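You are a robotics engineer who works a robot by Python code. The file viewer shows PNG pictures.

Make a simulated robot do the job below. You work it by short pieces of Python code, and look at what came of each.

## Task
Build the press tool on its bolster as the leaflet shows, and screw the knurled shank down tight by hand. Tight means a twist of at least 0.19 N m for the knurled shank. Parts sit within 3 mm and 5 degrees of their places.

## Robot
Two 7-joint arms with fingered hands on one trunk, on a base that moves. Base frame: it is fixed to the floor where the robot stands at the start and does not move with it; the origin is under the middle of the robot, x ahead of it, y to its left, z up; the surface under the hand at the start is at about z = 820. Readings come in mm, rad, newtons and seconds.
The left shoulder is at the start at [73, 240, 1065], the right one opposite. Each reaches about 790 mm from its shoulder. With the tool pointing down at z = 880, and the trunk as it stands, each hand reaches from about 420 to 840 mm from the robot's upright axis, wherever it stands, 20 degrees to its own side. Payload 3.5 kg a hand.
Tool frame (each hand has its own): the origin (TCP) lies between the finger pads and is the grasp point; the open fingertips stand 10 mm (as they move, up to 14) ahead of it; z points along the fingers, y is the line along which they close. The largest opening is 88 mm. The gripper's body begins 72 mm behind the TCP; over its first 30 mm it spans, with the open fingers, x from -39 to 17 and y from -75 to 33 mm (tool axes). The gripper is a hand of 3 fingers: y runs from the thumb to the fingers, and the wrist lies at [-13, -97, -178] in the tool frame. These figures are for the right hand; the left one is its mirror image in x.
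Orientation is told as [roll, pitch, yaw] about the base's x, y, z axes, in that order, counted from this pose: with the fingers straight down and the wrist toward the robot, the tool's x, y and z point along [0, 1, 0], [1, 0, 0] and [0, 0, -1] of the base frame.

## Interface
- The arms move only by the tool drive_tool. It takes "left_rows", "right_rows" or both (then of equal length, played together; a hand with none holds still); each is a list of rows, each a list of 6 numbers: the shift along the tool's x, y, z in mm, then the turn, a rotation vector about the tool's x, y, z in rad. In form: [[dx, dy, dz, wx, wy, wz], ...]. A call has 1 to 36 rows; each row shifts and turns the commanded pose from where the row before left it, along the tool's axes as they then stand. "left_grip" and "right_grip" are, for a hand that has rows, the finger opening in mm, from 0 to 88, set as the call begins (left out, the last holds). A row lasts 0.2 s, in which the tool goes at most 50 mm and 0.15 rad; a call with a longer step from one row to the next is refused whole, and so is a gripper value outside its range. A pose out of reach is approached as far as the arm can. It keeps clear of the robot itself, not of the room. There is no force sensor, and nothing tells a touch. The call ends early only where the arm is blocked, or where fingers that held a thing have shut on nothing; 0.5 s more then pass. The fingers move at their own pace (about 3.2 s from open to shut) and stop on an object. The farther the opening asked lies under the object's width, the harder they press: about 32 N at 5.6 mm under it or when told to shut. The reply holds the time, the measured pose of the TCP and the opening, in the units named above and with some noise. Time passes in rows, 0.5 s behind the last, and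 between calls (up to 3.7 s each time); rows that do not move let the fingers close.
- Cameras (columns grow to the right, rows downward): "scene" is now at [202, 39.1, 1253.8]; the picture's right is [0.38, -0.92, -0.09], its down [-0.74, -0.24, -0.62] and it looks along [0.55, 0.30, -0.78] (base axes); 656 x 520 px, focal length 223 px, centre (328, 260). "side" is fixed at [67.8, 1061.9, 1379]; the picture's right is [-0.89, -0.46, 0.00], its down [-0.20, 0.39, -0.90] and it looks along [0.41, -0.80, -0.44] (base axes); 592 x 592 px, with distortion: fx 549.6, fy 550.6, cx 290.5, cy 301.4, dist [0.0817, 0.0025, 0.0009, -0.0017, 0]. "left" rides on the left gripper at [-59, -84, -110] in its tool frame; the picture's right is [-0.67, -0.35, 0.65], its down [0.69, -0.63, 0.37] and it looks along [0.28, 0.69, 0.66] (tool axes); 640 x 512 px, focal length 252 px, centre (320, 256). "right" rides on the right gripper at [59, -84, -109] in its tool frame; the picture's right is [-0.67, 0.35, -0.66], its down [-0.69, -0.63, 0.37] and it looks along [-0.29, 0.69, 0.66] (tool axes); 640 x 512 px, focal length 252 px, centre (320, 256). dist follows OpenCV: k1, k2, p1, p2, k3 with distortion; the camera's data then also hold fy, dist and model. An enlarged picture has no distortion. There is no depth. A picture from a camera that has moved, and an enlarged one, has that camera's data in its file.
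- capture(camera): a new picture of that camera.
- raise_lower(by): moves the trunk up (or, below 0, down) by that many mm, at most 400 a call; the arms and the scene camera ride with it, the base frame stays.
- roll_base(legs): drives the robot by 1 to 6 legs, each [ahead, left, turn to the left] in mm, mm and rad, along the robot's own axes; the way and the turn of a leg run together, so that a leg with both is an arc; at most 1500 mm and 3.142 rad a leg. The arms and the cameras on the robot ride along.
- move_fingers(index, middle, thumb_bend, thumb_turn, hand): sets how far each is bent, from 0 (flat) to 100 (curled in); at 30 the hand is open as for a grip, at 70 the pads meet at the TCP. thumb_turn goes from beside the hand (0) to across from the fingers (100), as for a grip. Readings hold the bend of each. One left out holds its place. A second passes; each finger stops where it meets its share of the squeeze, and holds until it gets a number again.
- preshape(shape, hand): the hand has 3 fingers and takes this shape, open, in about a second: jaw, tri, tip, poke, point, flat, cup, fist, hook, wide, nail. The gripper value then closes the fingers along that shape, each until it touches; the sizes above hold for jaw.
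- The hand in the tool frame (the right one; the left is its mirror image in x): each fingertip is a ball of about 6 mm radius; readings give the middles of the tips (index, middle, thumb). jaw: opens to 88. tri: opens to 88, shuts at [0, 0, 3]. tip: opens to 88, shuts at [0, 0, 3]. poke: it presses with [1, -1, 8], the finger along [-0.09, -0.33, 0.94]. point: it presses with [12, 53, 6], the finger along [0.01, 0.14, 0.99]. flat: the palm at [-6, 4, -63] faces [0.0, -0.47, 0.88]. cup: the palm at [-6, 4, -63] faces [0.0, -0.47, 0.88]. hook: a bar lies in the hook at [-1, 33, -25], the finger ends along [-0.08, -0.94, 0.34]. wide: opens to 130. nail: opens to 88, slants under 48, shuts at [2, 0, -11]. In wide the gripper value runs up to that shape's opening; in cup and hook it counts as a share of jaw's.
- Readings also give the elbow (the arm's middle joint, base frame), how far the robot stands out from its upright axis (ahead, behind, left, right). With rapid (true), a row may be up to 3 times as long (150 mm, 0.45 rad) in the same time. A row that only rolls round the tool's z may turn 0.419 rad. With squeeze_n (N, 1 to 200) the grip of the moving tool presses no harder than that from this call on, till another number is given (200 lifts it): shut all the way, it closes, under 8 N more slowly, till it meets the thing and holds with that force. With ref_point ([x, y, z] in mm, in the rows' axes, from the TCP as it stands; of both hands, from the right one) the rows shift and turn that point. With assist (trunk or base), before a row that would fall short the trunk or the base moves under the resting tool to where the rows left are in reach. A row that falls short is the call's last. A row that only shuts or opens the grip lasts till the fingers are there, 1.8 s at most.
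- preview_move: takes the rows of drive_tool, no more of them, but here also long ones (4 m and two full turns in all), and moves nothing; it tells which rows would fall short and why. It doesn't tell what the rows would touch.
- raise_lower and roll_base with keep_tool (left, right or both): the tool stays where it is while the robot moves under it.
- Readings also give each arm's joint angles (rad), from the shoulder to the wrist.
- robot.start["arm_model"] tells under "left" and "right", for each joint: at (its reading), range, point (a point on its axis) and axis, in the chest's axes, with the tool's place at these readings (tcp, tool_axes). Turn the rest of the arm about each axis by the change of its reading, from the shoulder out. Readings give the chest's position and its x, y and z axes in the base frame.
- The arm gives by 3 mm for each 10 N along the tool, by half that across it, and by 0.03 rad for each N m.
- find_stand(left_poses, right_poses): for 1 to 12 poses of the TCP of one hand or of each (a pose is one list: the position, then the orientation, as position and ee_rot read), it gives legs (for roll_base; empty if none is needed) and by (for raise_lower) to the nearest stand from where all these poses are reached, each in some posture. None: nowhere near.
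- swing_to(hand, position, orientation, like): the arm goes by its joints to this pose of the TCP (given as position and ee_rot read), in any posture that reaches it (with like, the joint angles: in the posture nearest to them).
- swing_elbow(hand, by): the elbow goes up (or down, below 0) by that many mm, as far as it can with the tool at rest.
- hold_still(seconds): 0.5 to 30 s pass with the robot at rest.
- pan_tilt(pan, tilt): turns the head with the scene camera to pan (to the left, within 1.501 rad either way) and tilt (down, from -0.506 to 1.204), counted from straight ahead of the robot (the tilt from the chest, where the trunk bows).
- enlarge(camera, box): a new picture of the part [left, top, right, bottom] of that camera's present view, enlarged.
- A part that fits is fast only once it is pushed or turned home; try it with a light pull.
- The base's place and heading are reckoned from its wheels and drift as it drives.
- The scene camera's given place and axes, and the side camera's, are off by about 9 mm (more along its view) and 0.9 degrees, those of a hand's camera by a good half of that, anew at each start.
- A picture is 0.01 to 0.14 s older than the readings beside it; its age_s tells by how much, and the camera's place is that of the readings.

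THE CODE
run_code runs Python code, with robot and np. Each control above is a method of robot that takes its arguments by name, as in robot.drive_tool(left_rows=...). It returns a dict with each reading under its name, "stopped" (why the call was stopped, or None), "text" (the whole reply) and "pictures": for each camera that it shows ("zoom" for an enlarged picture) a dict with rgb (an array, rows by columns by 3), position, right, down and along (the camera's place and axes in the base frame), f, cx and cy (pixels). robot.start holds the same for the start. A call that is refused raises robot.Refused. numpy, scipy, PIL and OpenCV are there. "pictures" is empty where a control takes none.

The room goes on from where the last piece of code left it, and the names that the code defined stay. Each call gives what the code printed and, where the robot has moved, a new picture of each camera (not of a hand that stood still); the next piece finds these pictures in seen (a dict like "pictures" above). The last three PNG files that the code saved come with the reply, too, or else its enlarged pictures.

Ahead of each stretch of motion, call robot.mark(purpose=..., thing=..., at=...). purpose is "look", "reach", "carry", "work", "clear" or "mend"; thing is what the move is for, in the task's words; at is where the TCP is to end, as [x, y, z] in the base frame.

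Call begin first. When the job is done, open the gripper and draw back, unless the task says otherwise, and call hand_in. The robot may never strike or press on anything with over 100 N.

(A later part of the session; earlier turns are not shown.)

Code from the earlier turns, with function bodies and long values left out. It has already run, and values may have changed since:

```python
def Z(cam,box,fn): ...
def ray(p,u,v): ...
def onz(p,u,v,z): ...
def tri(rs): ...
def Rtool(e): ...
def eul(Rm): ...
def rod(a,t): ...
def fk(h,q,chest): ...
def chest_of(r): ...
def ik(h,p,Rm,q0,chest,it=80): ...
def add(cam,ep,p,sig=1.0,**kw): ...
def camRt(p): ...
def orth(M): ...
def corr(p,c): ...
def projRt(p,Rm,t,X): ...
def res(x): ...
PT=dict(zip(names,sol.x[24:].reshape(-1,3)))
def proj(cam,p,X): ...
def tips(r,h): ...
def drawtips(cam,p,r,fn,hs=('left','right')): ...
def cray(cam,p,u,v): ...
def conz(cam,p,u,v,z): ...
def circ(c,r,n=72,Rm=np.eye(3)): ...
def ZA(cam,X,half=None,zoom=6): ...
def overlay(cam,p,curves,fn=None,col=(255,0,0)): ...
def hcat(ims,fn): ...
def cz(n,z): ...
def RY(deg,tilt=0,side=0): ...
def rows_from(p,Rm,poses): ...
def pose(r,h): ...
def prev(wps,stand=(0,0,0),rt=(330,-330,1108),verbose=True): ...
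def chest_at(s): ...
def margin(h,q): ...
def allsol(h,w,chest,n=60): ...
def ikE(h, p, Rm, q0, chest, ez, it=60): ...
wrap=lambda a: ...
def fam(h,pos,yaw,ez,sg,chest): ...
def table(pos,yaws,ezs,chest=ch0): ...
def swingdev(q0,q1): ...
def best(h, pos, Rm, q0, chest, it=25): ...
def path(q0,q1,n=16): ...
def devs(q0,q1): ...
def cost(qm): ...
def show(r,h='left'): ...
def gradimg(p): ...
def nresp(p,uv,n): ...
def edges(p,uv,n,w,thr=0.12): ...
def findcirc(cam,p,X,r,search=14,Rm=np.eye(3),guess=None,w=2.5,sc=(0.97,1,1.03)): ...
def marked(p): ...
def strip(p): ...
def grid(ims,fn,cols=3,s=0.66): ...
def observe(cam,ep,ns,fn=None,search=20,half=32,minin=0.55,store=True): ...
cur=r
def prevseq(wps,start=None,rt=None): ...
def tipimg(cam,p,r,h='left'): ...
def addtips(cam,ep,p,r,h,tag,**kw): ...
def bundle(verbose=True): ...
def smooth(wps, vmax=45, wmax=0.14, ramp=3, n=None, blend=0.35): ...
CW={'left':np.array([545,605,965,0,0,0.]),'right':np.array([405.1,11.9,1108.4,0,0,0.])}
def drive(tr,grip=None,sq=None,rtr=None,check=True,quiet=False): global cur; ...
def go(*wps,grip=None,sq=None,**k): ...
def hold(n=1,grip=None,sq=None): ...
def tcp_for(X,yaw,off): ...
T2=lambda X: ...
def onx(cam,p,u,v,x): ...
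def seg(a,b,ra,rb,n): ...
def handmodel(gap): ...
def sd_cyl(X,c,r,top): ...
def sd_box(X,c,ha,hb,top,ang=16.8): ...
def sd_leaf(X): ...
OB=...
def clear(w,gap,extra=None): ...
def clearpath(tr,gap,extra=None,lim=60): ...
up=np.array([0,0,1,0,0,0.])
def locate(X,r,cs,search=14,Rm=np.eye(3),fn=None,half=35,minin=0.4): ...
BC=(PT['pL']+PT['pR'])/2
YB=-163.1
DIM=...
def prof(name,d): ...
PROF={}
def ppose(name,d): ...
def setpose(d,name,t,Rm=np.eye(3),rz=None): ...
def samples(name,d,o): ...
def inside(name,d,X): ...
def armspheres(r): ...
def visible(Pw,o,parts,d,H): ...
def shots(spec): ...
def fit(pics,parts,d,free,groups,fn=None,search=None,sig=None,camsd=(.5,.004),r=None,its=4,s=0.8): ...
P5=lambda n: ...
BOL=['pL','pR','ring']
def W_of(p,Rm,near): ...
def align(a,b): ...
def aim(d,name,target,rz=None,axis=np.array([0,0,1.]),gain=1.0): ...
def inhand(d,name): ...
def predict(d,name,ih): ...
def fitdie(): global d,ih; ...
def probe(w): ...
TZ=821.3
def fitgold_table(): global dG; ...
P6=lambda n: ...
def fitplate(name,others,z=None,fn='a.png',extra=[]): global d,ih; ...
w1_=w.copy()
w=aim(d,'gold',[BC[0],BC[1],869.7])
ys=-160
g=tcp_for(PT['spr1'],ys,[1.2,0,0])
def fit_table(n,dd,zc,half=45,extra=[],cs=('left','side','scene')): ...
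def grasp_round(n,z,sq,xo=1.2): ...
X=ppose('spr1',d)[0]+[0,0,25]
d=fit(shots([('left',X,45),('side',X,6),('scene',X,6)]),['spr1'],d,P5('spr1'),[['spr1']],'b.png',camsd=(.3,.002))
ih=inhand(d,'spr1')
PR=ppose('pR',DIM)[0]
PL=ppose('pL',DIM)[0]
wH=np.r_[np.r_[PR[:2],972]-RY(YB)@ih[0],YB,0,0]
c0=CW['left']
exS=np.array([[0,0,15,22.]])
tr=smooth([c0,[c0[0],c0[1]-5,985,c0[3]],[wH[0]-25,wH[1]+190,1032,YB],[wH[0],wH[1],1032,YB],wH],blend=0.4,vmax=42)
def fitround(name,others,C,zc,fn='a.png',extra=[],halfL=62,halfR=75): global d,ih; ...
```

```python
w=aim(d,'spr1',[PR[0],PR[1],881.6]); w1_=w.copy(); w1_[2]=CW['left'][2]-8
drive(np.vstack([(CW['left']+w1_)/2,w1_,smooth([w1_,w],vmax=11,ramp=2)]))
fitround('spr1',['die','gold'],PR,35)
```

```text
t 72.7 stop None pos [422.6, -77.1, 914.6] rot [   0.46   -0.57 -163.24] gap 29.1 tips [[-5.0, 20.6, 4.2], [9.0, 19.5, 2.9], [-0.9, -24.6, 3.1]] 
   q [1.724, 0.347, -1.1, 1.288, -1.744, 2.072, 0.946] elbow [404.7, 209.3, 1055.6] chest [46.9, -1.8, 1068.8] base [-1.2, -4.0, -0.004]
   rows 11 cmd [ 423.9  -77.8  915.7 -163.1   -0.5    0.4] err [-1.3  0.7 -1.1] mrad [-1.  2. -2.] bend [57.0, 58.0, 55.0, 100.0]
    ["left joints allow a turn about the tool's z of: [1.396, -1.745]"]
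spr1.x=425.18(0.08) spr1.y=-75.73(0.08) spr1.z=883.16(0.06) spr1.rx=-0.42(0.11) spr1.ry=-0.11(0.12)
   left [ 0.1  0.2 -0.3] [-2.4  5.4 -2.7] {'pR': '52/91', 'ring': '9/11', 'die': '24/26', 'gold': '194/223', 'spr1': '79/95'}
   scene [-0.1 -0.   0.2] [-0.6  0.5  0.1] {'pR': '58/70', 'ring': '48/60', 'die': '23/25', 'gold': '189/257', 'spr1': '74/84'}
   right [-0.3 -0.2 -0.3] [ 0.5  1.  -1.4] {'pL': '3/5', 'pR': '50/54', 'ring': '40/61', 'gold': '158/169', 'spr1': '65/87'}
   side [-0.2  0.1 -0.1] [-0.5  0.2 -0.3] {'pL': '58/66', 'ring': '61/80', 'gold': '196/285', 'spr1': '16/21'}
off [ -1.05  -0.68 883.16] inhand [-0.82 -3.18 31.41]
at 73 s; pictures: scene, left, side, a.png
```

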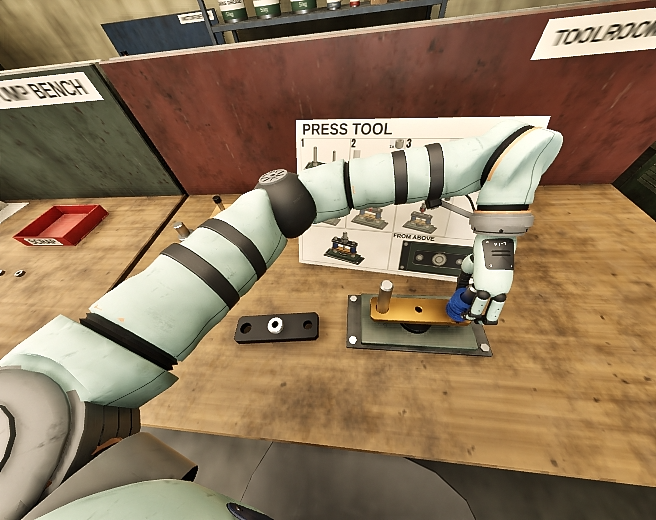

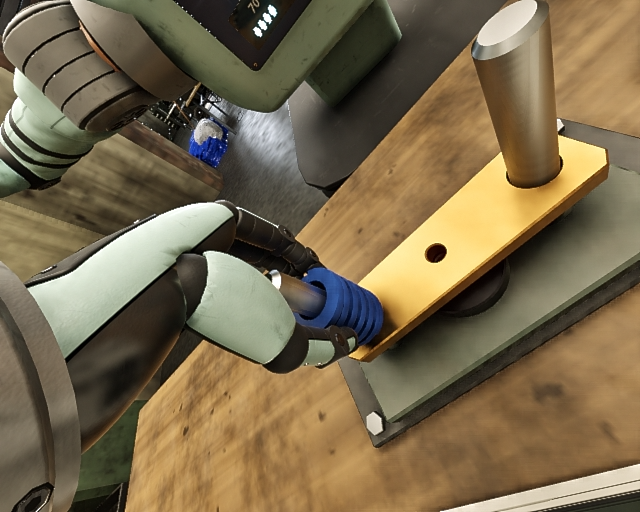

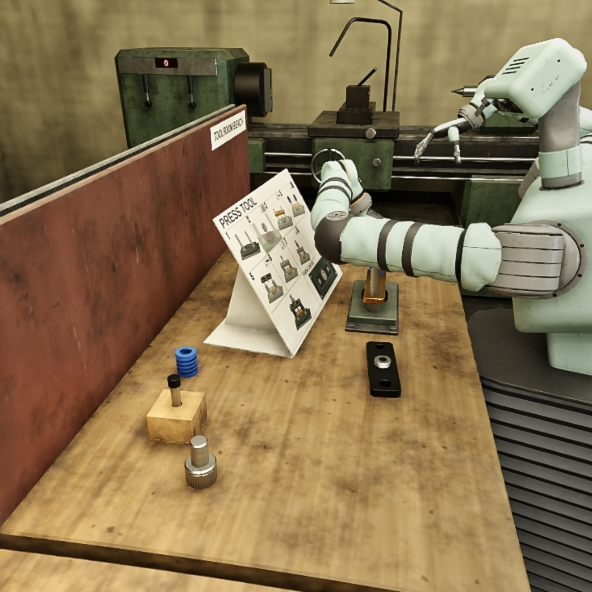

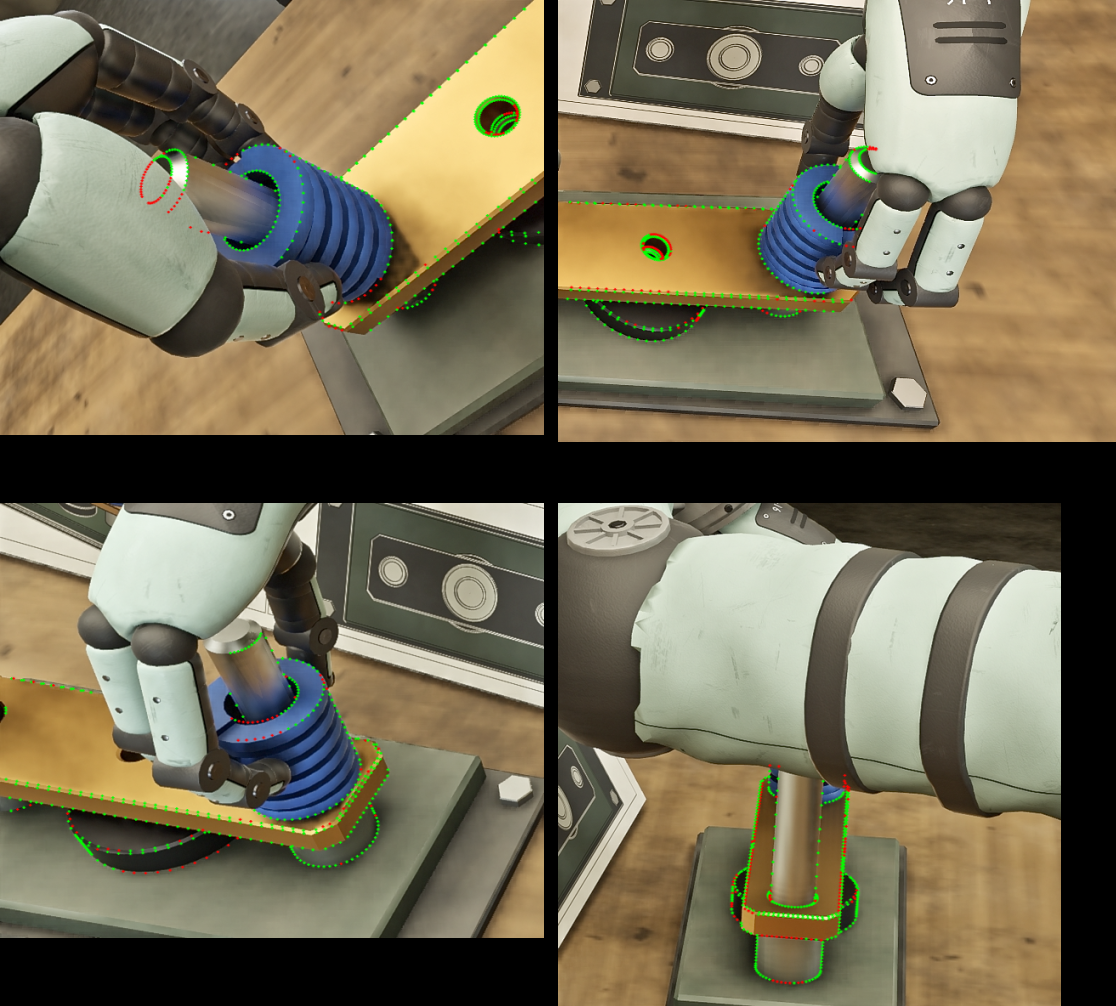

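```python
w=CW['left']+np.array([0.9,0.6,-1.4,0,0,0]); drive([w],quiet=True)
robot.mark(purpose='clear',thing='first spring',at=[PR[0],PR[1],1000])
hold(1,grip=54)
d['spr1.z']=882; X=ppose('spr1',d)[0]+[0,0,35]
d=fit(shots([('left',X,62),('scene',X,4.5),('right',X,75)]),BOL+['die','gold','spr1'],d,P5('spr1'),[BOL+['die','gold'],['spr1']],'b.png'); print('off',ppose('spr1',d)[0]-PR)
assert abs(d['spr1.z']-882)<1.5
DIM.update({k:d[k] for k in P6('spr1')})
c0=CW['left']; ys=-50; g=tcp_for(PT['spr2'],ys,[1.2,0,0])
tr=smooth([c0,[c0[0],c0[1],1020,-163],[420,250,1010,-115],[530,400,975,-70],[g[0],g[1],945,ys],[g[0],g[1],885,ys]],blend=0.4)
print(len(tr),clearpath(tr,54)); assert min(clearpath(tr,54).values())>9
robot.mark(purpose='reach',thing='second spring',at=[g[0],g[1],853])
drive(tr)
d=dict(DIM); setpose(d,'spr2',cz('spr2',TZ)); d=fit_table('spr2',d,25,extra=['sro','sri','sh'])
```

```text
["left joints allow a turn about the tool's z of: [1.396, -1.745]"]
t 74.5 stop None pos [423.7, -76.6, 915.0] rot [   0.46   -0.57 -163.24] gap 56.2 tips [[-5.0, 32.8, 3.4], [9.8, 32.0, 2.5], [-0.3, -34.1, 3.3]] 
   q [1.726, 0.346, -1.101, 1.283, -1.744, 2.073, 0.941] elbow [404.7, 209.3, 1055.6] chest [46.7, -1.8, 1068.8] base [-1.2, -4.0, -0.004]
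   rows 1 cmd [ 424.8  -77.2  914.3 -163.1   -0.5    0.4] err [-1.1  0.6  0.7] mrad [-1.  2. -2.] bend [45.0, 46.0, 44.0, 99.0]
    ["left joints allow a turn about the tool's z of: [1.396, -1.745]"]
spr1.x=426.27(0.08) spr1.y=-75.18(0.08) spr1.z=882.24(0.06) spr1.rx=0.22(0.11) spr1.ry=0.03(0.12)
   left [-0.6 -0.7 -0.2] [-0.7  1.8 -0.4] {'pR': '46/106', 'ring': '10/12', 'die': '23/26', 'gold': '191/212', 'spr1': '88/115'}
   scene [ 0.  -0.1  0.2] [-0.6 -0.1  0.1] {'pL': '6/6', 'pR': '55/66', 'ring': '46/60', 'die': '23/25', 'gold': '187/255', 'spr1': '73/91'}
   right [-0.4 -0.2 -0.3] [ 0.7  0.9 -1.5] {'pL': '2/5', 'pR': '50/55', 'ring': '45/58', 'gold': '126/135', 'spr1': '80/105'}
off [  0.044  -0.131 882.241]
21 {'table': 53.5, 'leaf': 31.3, 'spr2': 13.9, 'pL': 45.4, 'pR': 16.0}
t 79.8 stop None pos [626.6, 391.2, 885.5] rot [  0.    -0.11 -50.19] gap 56.0 tips [[-5.0, 32.8, 3.4], [9.8, 32.0, 2.5], [-0.3, -34.1, 3.3]] 
   q [1.114, 1.19, -0.557, 1.129, -1.827, 1.518, 1.885] elbow [287.5, 470.5, 1026.1] chest [45.2, -0.9, 1071.0] base [-1.2, -4.0, -0.004]
   rows 21 cmd [626.1 390.2 885.  -50.    0.    0. ] err [0.5 1.  0.5] mrad [-2. -1. -3.] bend [45.0, 46.0, 44.0, 99.0]
    ["left joints allow a turn about the tool's z of: [0.524, -0.698]"]
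spr2.x=628.24(0.46) spr2.y=390.40(0.38) spr2.z=821.52(0.48) sro=18.49(0.04) sri=10.86(0.04) sh=44.87(0.11)
   left [ 0.1  0.  -0. ] [-0.3 -0.5  0.5] {'spr2': '96/147'}
   side [-0.  0.  0.] [ 0.3 -0.3 -0.2] {'spr2': '95/113'}
   scene [ 0. -0. -0.] [0.9 1.1 0.8] {'spr2': '130/149'}
in tool [ 0.7  1.5 64. ]
at 80 s; pictures: scene, left, side, b.png, a.png
```

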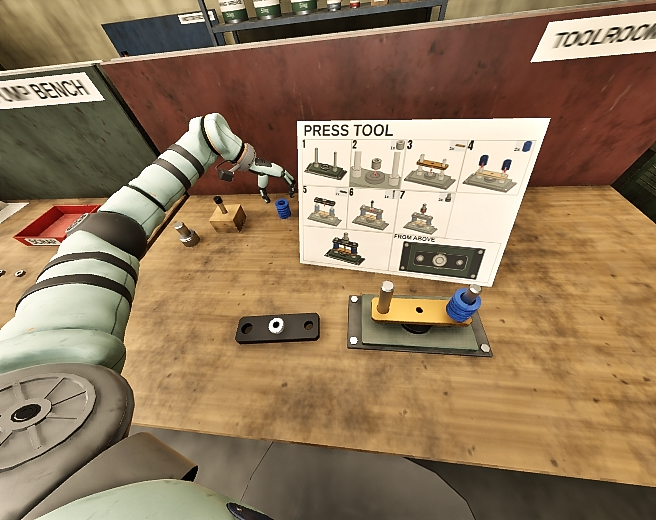

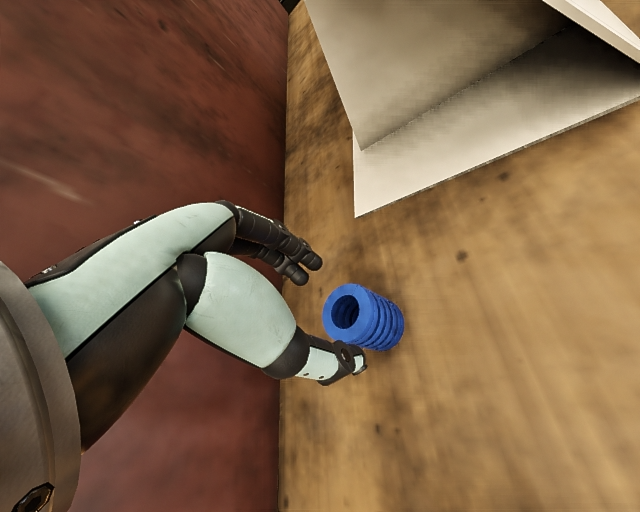

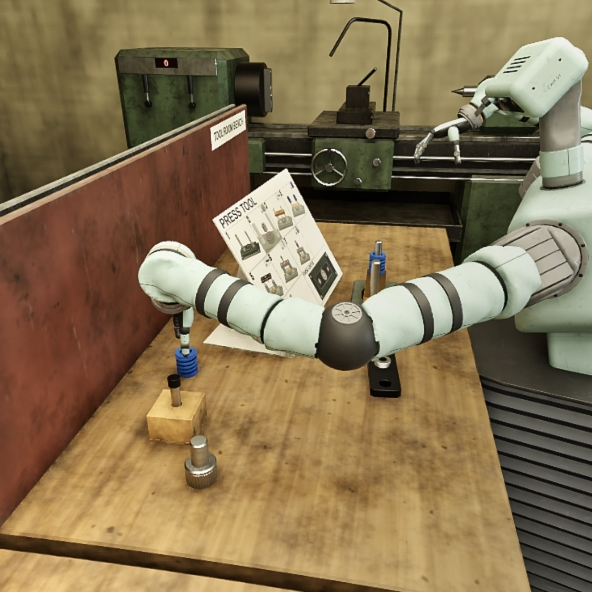

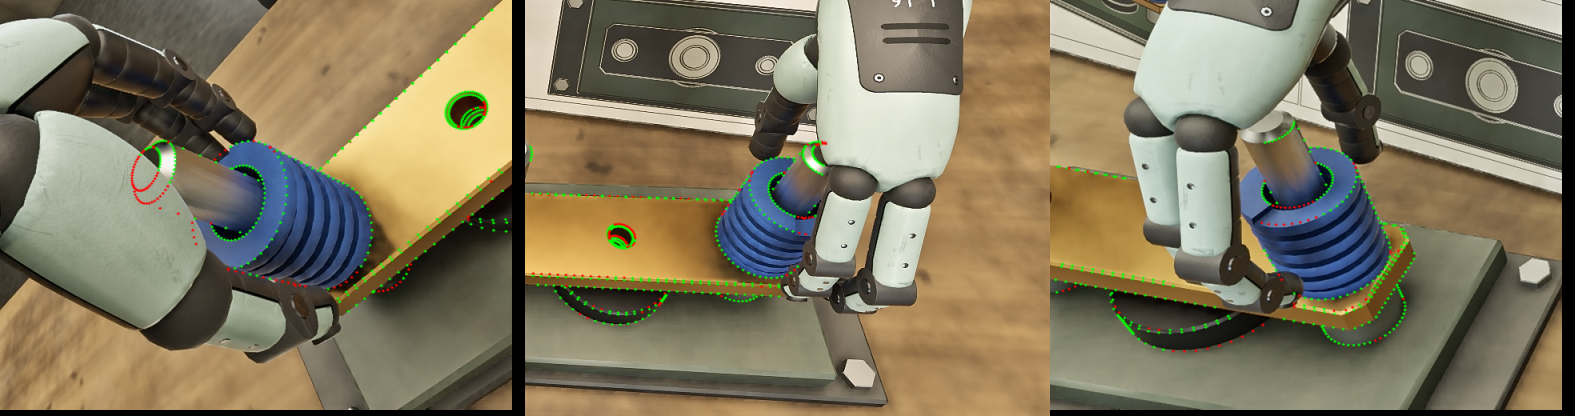

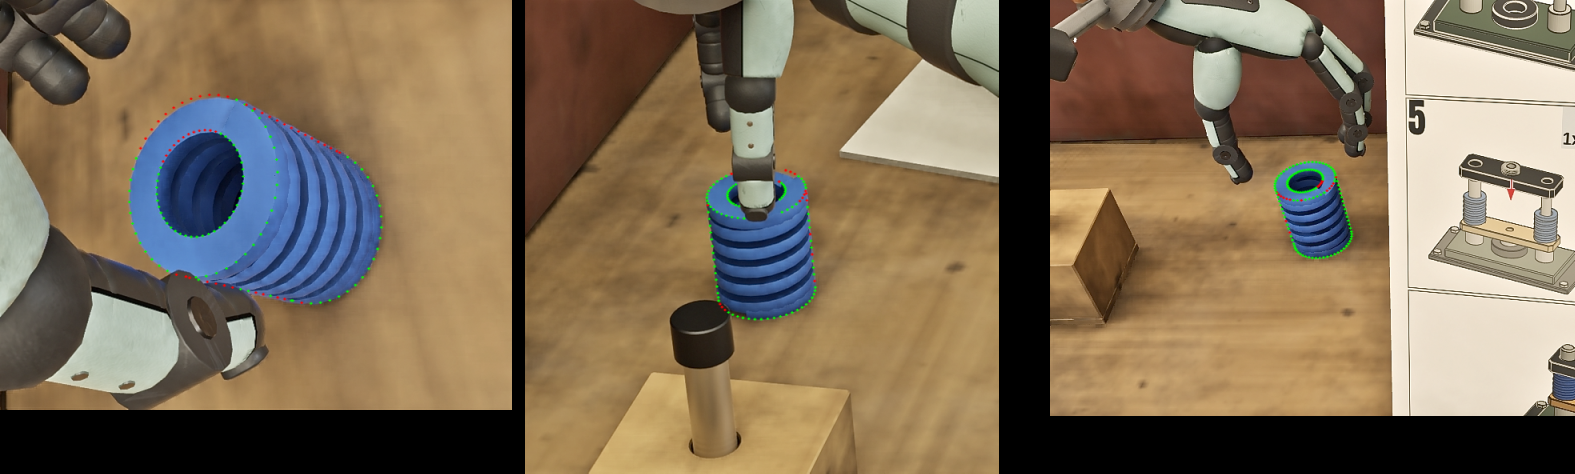

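```python
grasp_round('spr2',853,16)
X=ppose('spr2',d)[0]+[0,0,25]; d.update(DIM)
d=fit(shots([('left',X,45),('side',X,6),('scene',X,6)]),['spr2'],d,P5('spr2'),[['spr2']],'b.png',camsd=(.3,.002)); ih=inhand(d,'spr2'); print(ih[0])
assert 22<cur['left_finger_gap']<38
OB.pop('spr2'); y2=-157
wH=np.r_[np.r_[PL[0]-.7,PL[1]-1.5,970]-RY(y2)@ih[0],y2,0,0]; c0=CW['left']
tr=smooth([c0,[c0[0]-3,c0[1]+3,935,c0[3]],[520,395,985,-72],[405,230,1028,-125],[wH[0],wH[1],1030,y2],wH],blend=0.4,vmax=42)
cl=clearpath(tr[1:],34,exS); print(len(tr),cl); assert cl['leaf']>25
robot.mark(purpose='carry',thing='second spring',at=[PL[0],PL[1],914])
drive(tr)
fitround('spr2',['die','gold','spr1'],PL,0)
```

```text
t 81.2 stop None pos [627.7, 386.9, 851.8] rot [ -0.11  -0.11 -50.19] gap 56.0 tips [[-5.0, 32.8, 3.4], [9.8, 32.0, 2.5], [-0.3, -34.1, 3.3]] 
   q [1.061, 1.154, -0.553, 1.119, -1.82, 1.456, 1.878] elbow [285.8, 469.9, 1009.5] chest [45.3, -0.8, 1071.0] base [-1.2, -4.0, -0.004]
   rows 5 cmd [627.  388.9 853.  -50.    0.    0. ] err [ 0.7 -2.  -1.2] mrad [-3.  0. -3.] bend [45.0, 46.0, 44.0, 99.0]
    ["left joints allow a turn about the tool's z of: [0.524, -0.698]"]
t 83.1 stop None pos [627.8, 387.1, 851.9] rot [  0.    -0.11 -50.19] gap 29.5 tips [[-4.3, 19.0, 3.2], [8.8, 18.9, 3.6], [0.2, -25.3, 2.4]] 
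   q [1.061, 1.154, -0.553, 1.119, -1.82, 1.456, 1.878] elbow [285.8, 469.9, 1009.5] chest [45.3, -0.8, 1071.0] base [-1.2, -4.0, -0.004]
   rows 1 cmd [627.  388.9 853.  -50.    0.    0. ] err [ 0.8 -1.8 -1.1] mrad [-2. -1. -3.] bend [58.0, 59.0, 55.0, 100.0]
    ["left joints allow a turn about the tool's z of: [0.524, -0.698]"]
spr2.x=627.10(0.40) spr2.y=391.64(0.41) spr2.z=819.90(0.37) spr2.rx=0.20(0.13) spr2.ry=0.23(0.13)
   left [-0.1 -0.1 -0. ] [-0.2 -0.3  0.6] {'spr2': '61/104'}
   side [-0.  0. -0.] [-1.4 -0.4 -1. ] {'spr2': '83/99'}
   scene [0. 0. 0.] [-1.   0.3 -0.2] {'spr2': '123/140'}
[ 2.37  -4.003 31.987]
19 {'table': 29.8, 'leaf': 35.2, 'pL': 5.0}
t 87.3 stop None pos [386.4, 43.8, 1002.0] rot [  -0.11   -0.23 -157.16] gap 28.9 tips [[-4.8, 18.7, 2.8], [8.6, 17.5, 2.9], [0.0, -25.5, 2.0]] 
   q [1.634, 0.728, -0.846, 1.756, -1.674, 2.201, 1.175] elbow [392.4, 322.4, 1072.1] chest [45.3, -0.3, 1069.6] base [-1.2, -4.0, -0.004]
   rows 19 cmd [ 384.9   42.7 1002.  -157.     0.     0. ] err [1.5 1.1 0. ] mrad [ 0.  4. -3.] bend [58.0, 59.0, 55.0, 100.0]
    ["left joints allow a turn about the tool's z of: [4.712, -1.92]"]
spr2.x=388.11(0.07) spr2.y=44.11(0.09) spr2.z=971.43(0.08) spr2.rx=-0.55(0.10) spr2.ry=-0.17(0.10)
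   left [-0.1 -1.1 -1.6] [-1.2  0.6 -1.3] {'pL': '32/41', 'pR': '96/98', 'ring': '40/50', 'die': '13/19', 'gold': '274/357', 'spr1': '80/95', 'spr2': '82/116'}
   scene [ 0.3  0.2 -0. ] [ 0.3 -0.9  0.1] {'pL': '29/36', 'pR': '9/11', 'ring': '51/60', 'die': '22/25', 'gold': '284/398', 'spr1': '56/56', 'spr2': '66/89'}
   right [-1.3  0.3 -0.5] [-0.6 -0.  -2.7] {'pL': '85/93', 'pR': '87/99', 'gold': '219/244', 'spr1': '32/48', 'spr2': '77/93'}
   side [ 0.  -0.  -0.1] [-0.7 -0.  -0.9] {'pL': '46/55', 'ring': '69/80', 'gold': '148/222'}
off [ -2.07   0.51 971.43] inhand [ 0.44 -1.82 30.56]
at 87 s; pictures: scene, left, side, b.png, a.png
```

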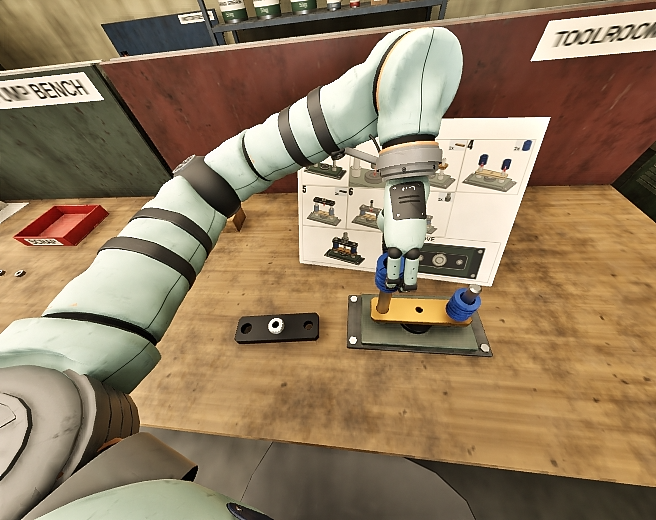

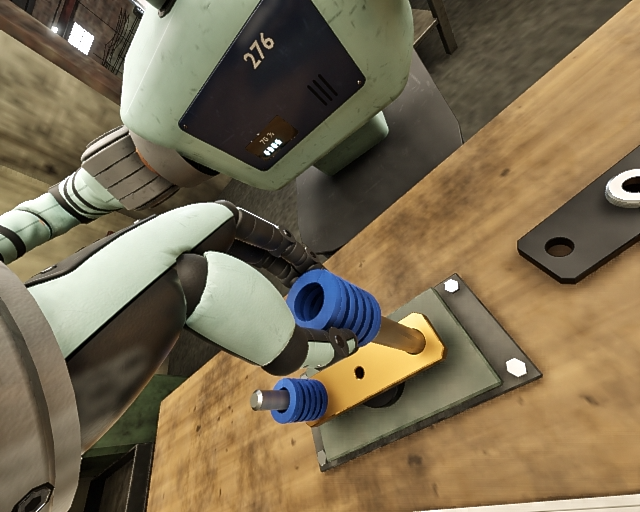

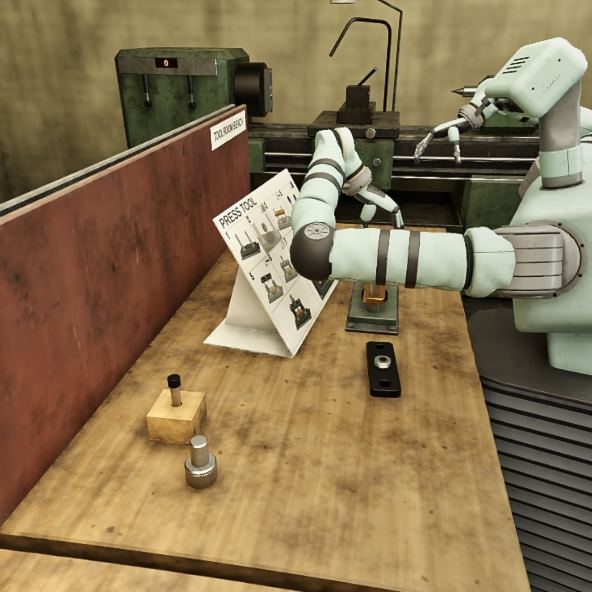

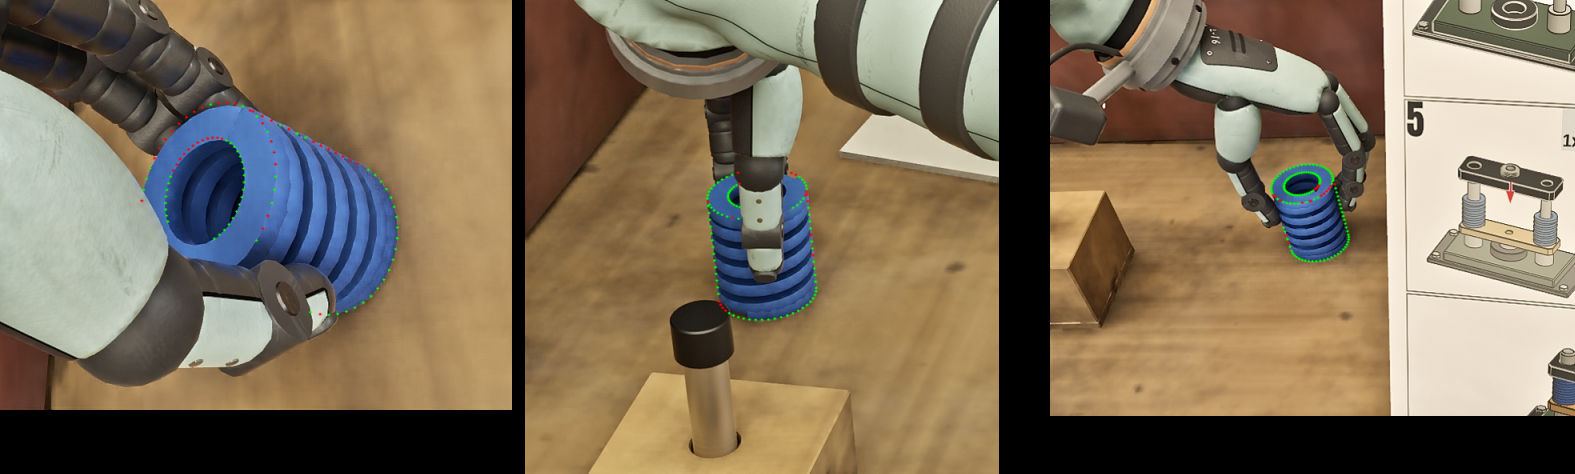

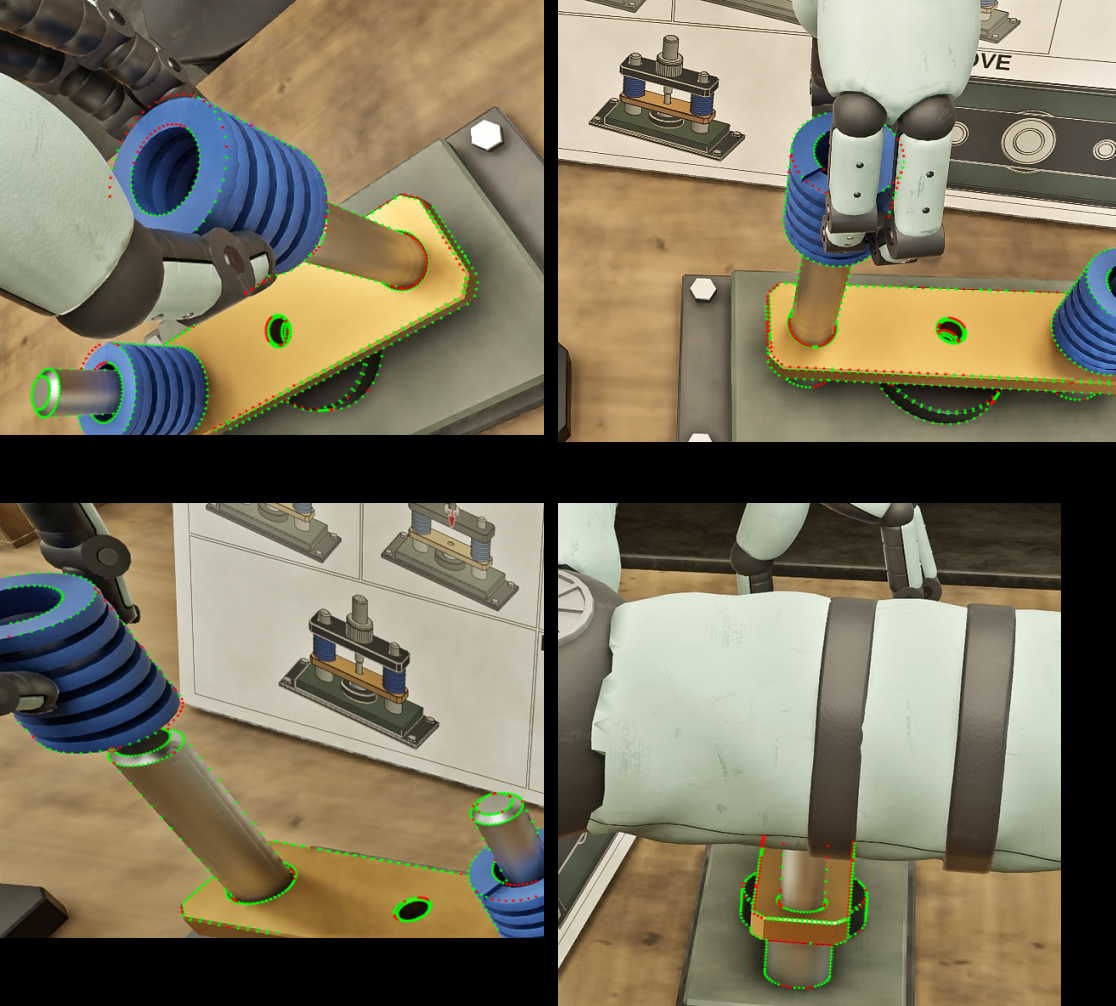

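```python
w=aim(d,'spr2',[PL[0]+0.7,PL[1]+0.3,948]); w1_=w.copy(); w1_[2]=CW['left'][2]-8
drive(np.vstack([(CW['left']+w1_)/2,np.linspace(w1_,w,5)]))
fitround('spr2',['die','gold','spr1'],PL,5,fn='b.png')
assert abs(d['spr2.z']-948)<2.2 and abs(d['spr2.rx'])<2 and abs(d['spr2.ry'])<2
w=aim(d,'spr2',[PL[0],PL[1],881.8]); go(w,vmax=10,ramp=2)
fitround('spr2',['die','gold','spr1'],PL,35)
```

```text
t 89.7 stop None pos [387.6, 41.3, 979.8] rot [  -0.57    0.06 -157.11] gap 28.1 tips [[-4.8, 18.7, 2.8], [8.6, 17.5, 2.9], [-1.2, -24.8, 3.0]] 
   q [1.6, 0.723, -0.88, 1.765, -1.696, 2.169, 1.169] elbow [392.2, 324.3, 1065.4] chest [45.3, -0.5, 1069.6] base [-1.2, -4.0, -0.004]
   rows 6 cmd [ 387.7   42.2  978.5 -157.     0.1   -0.6] err [-0.1 -0.9  1.3] mrad [ 0.  0. -2.] bend [58.0, 59.0, 55.0, 100.0]
    ["left joints allow a turn about the tool's z of: [4.712, -1.745]"]
spr2.x=390.18(0.08) spr2.y=43.52(0.09) spr2.z=948.16(0.09) spr2.rx=-0.70(0.10) spr2.ry=0.15(0.11)
   left [-0.  -0.4 -1.8] [-1.5  0.3 -5.3] {'pL': '18/23', 'pR': '67/76', 'ring': '40/52', 'die': '9/15', 'gold': '272/336', 'spr1': '71/84', 'spr2': '80/117'}
   scene [0.2 0.3 0.1] [ 0.3 -0.4  0. ] {'pL': '21/30', 'pR': '9/11', 'ring': '51/60', 'die': '19/25', 'gold': '272/381', 'spr1': '43/45', 'spr2': '64/90'}
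   right [-1.2  0.5 -0.6] [ 0.2 -0.1 -2.7] {'pL': '28/33', 'pR': '85/92', 'gold': '260/296', 'spr1': '38/48', 'spr2': '91/126'}
   side [ 0.   0.  -0.1] [-0.9 -0.  -2.4] {'pL': '43/51', 'ring': '65/80', 'gold': '127/193'}
off [  0.    -0.08 948.16] inhand [-0.72 -3.21 31.65]
t 91.8 stop None pos [387.2, 41.0, 913.4] rot [  -1.26    0.52 -157.22] gap 28.0 tips [[-4.8, 18.7, 2.8], [8.6, 17.5, 2.9], [-1.2, -24.8, 3.0]] 
   q [1.492, 0.707, -0.958, 1.794, -1.763, 2.07, 1.162] elbow [388.6, 327.9, 1024.8] chest [45.2, -0.4, 1069.7] base [-1.2, -4.0, -0.004]
   rows 9 cmd [ 387.6   41.9  912.2 -157.     0.5   -1.2] err [-0.4 -0.9  1.2] mrad [ 2.  0. -4.] bend [58.0, 60.0, 55.0, 100.0]
    ["left joints allow a turn about the tool's z of: [4.887, -1.745]"]
spr2.x=390.30(0.07) spr2.y=43.46(0.08) spr2.z=882.30(0.06) spr2.rx=0.17(0.11) spr2.ry=-0.23(0.11)
   left [ 1.5 -0.7 -0. ] [-0.3  4.2 -2.6] {'pL': '53/94', 'pR': '1/2', 'ring': '33/53', 'gold': '135/169', 'spr1': '57/63', 'spr2': '71/86'}
   scene [ 0.4 -0.2  0. ] [-1.  -0.7  0.1] {'pL': '18/35', 'pR': '7/10', 'ring': '49/60', 'die': '16/25', 'gold': '234/300', 'spr1': '36/38', 'spr2': '51/77'}
   right [-0.7  0.3 -0.3] [-0.7 -1.1 -2.1] {'pL': '56/69', 'pR': '26/30', 'ring': '40/55', 'gold': '195/235', 'spr1': '12/14', 'spr2': '72/98'}
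   side [ 0.  0. -0.] [-0.8  0.   0.7] {'pL': '40/43', 'ring': '0/3', 'gold': '9/21'}
off [  0.12  -0.14 882.3 ] inhand [-0.39 -3.53 31.15]
at 92 s; pictures: scene, left, side, b.png, a.png
```

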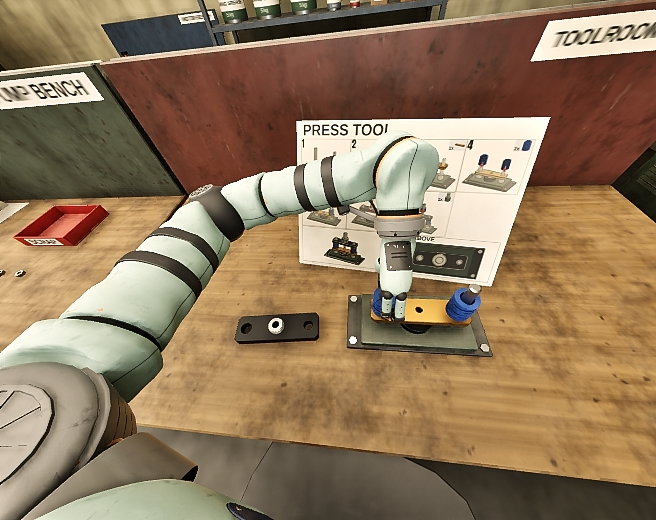

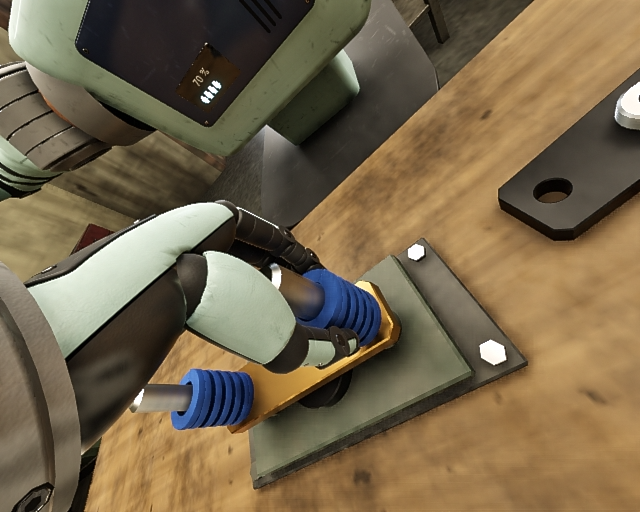

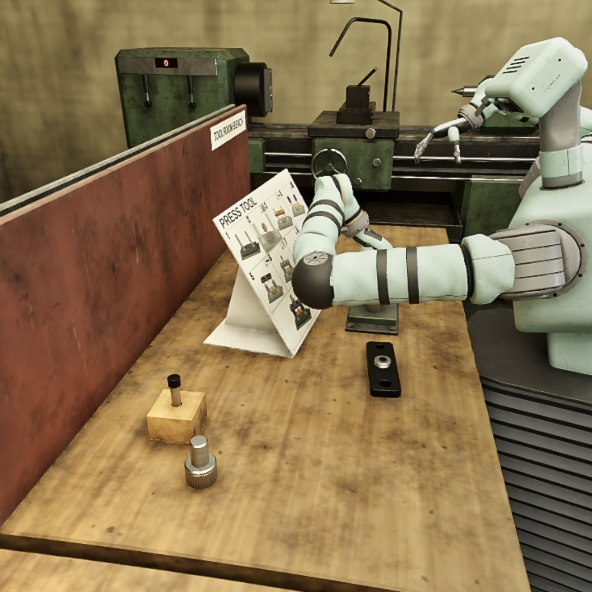

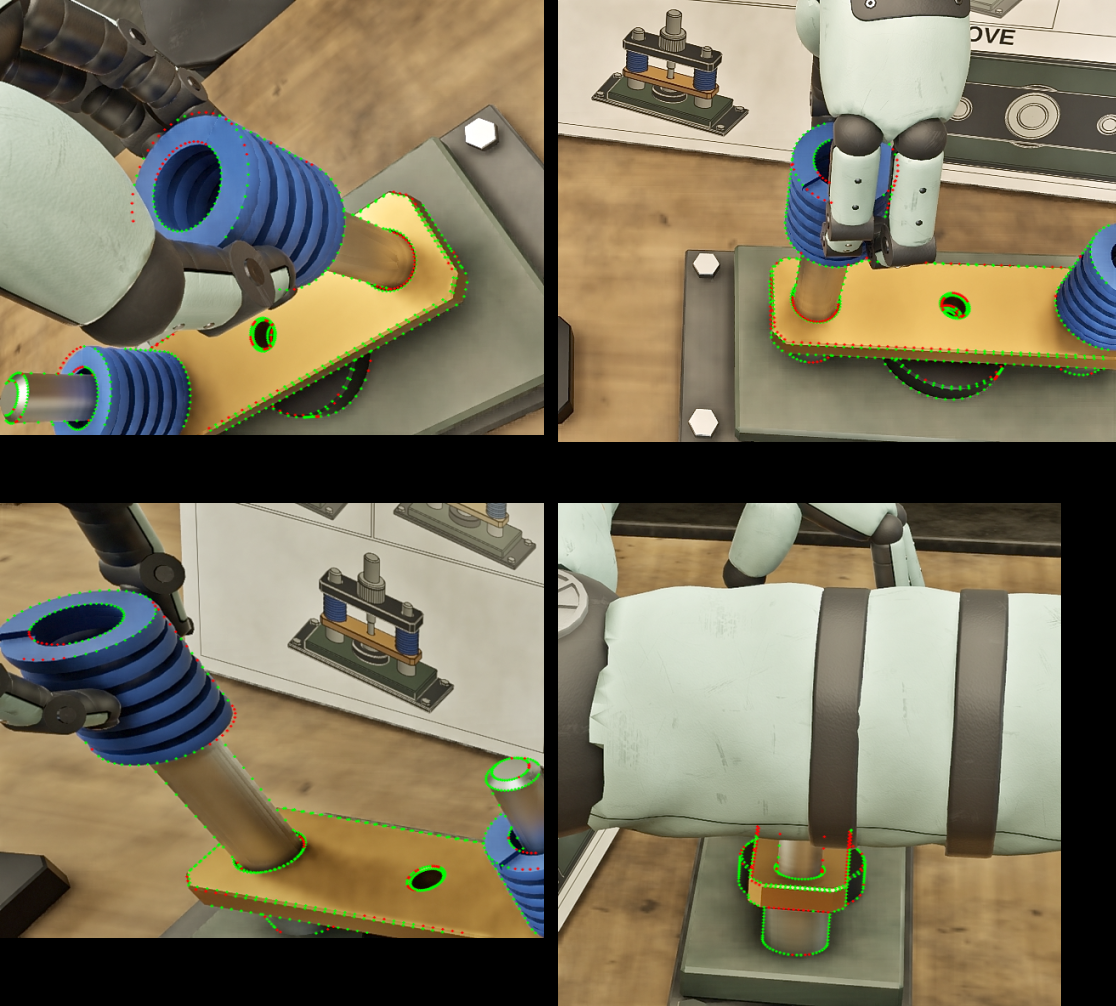

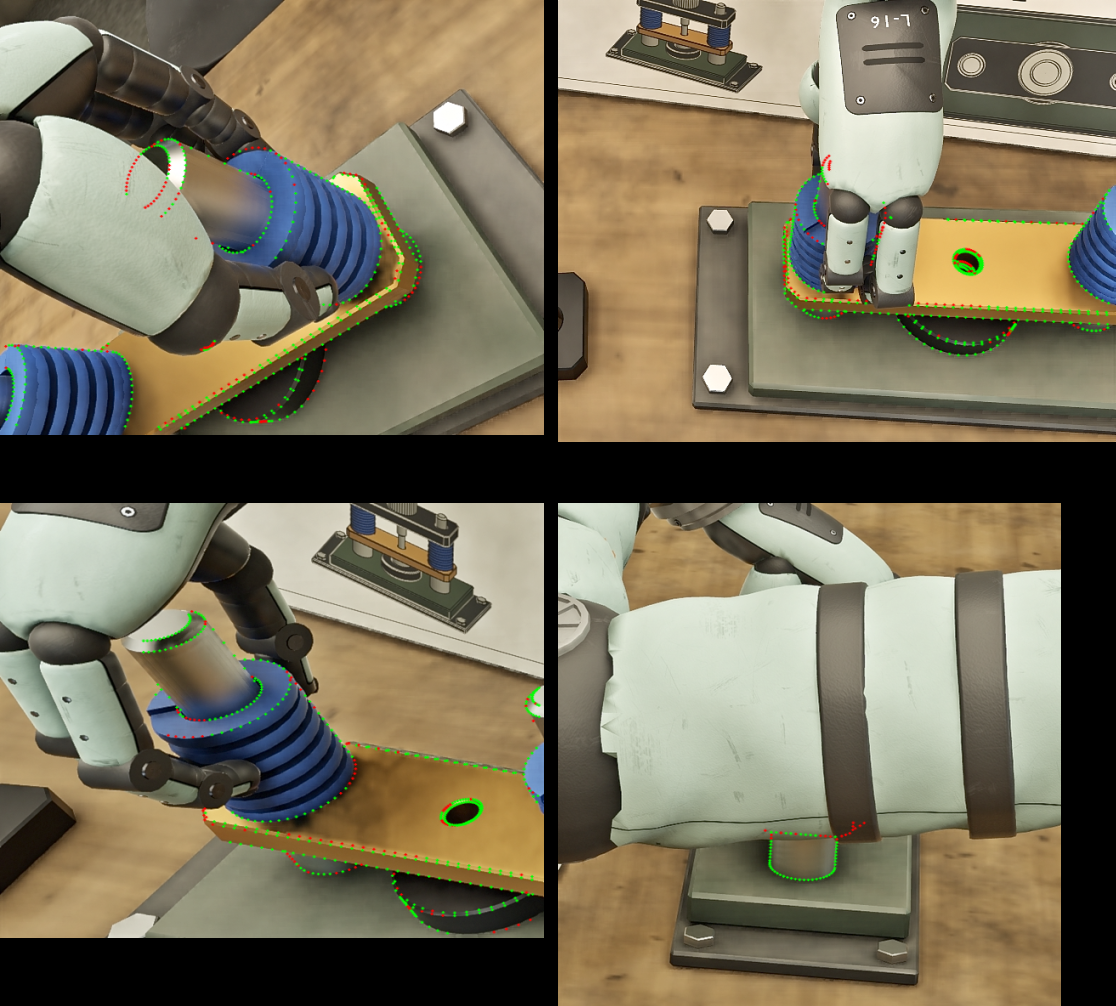

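```python
DIM.update({k:d[k] for k in P6('spr2')})
DIM.update(krL=10.4,krS=8.4,bor=14.8,boh=10.,boc=1.2,bori=7.0,boic=0.6)
PROF['boss']=lambda d:[(d['bori'],0),(d['bori'],d['kh']+d['boh']-d['boic']),(d['bori']+d['boic'],d['kh']+d['boh']),(d['bor']-d['boc'],d['kh']+d['boh']),(d['bor'],d['kh']+d['boh']-d['boc']),(d['bor'],d['kh']),(d['bor']-1,0)]
robot.mark(purpose='clear',thing='second spring',at=[PL[0],PL[1],1000])
drive([CW['left'],CW['left'],CW['left']+up*0.2],grip=68,check=False)
dK=dict(DIM); setpose(dK,'black',cz('boss',TZ),rz=112.8); X=cz('boss',835)
dK=fit(shots([('scene',X,5),('side',X,6)]),['black','boss'],dK,['black.x','black.y','black.z','black.rz'],[['black','boss']],'b.png',camsd=(.3,.002))
c0=CW['left']; yk=dK['black.rz']-270; g=tcp_for(ppose('black',dK)[0],yk,[1.0,0,0])
tr=smooth([c0,[c0[0],c0[1],1005,-157],[g[0]+10,g[1]-20,965,yk],[g[0],g[1],868,yk]],blend=0.4,vmax=38)
print(len(tr),clearpath(tr,60)); assert min(clearpath(tr,60).values())>9 and cur['left_finger_gap']>45
robot.mark(purpose='reach',thing='black top plate',at=[g[0],g[1],833])
drive(tr)
pics=shots([('left',X,105),('side',X,5),('scene',X,4.5)])
dK=fit(pics,['black','boss'],dK,['black.x','black.y','black.z','black.rz','kL','kW','kh','krL','krS','bor','boh','boc','bori','boic'],[['black','boss']],'a.png',camsd=(.3,.002)); print('in tool',inhand(dK,'black')[0].round(1))
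```

```text
t 93.5 stop None pos [388.0, 42.1, 912.5] rot [  -1.26    0.52 -157.22] gap 66.4 tips [[-4.9, 40.6, 4.2], [9.5, 40.0, 3.4], [0.0, -40.7, 2.1]] 
   q [1.492, 0.707, -0.96, 1.792, -1.765, 2.068, 1.159] elbow [386.1, 328.9, 1028.3] chest [45.1, -0.5, 1069.7] base [-1.2, -4.0, -0.004]
   rows 3 cmd [ 387.6   41.9  912.4 -157.     0.5   -1.2] err [0.4 0.2 0.1] mrad [ 2.  0. -4.] bend [39.0, 39.0, 40.0, 99.0]
    ["left joints allow a turn about the tool's z of: [4.887, -1.745]"]
black.x=306.94(0.59) black.y=228.27(0.46) black.z=822.14(0.50) black.rz=112.87(0.06)
   scene [ 0.  -0.  -0.1] [ 0.4 -0.8 -0. ] {'black': '387/526', 'boss': '193/244'}
   side [-0.   0.1 -0. ] [ 0.4  0.2 -0.2] {'black': '355/454', 'boss': '154/222'}
12 {'table': 36.5, 'pL': 16.0}
t 96.5 stop None pos [306.4, 232.5, 868.0] rot [   0.29   -0.06 -157.16] gap 66.4 tips [[-4.9, 40.6, 4.2], [9.5, 40.0, 3.4], [0.0, -40.7, 2.1]] 
   q [1.004, 1.37, -0.745, 2.271, -1.67, 1.998, 0.876] elbow [244.3, 503.6, 1037.6] chest [45.3, -0.6, 1069.4] base [-1.2, -4.0, -0.004]
   rows 12 cmd [ 306.6  229.2  868.  -157.1    0.     0. ] err [-0.2  3.3  0. ] mrad [-5. -1. -0.] bend [39.0, 39.0, 40.0, 99.0]
    ["left joints allow a turn about the tool's z of: [1.571, -1.396]"]
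black.x=307.49(0.34) black.y=227.24(0.30) black.z=821.32(0.35) black.rz=112.83(0.08) kL=82.00(0.06) kW=26.04(0.03) kh=16.07(0.09) krL=10.35(0.04) krS=8.39(0.06) bor=14.88(0.04) boh=10.05(0.09) boc=1.25(0.06) bori=7.09(0.05) boic=0.01(0.06)
   left [ 0.  -0.1 -0.1] [ 0.7 -0.7 -1.6] {'black': '259/321', 'boss': '219/243'}
   side [ 0. -0.  0.] [ 0.4 -0.2 -0. ] {'black': '159/212'}
   scene [0.1 0.  0. ] [-0.2  2.1  0.2] {'black': '309/415', 'boss': '184/202'}
in tool [ 5.   1.  46.7]
at 96 s; pictures: scene, left, side, b.png, a.png
```

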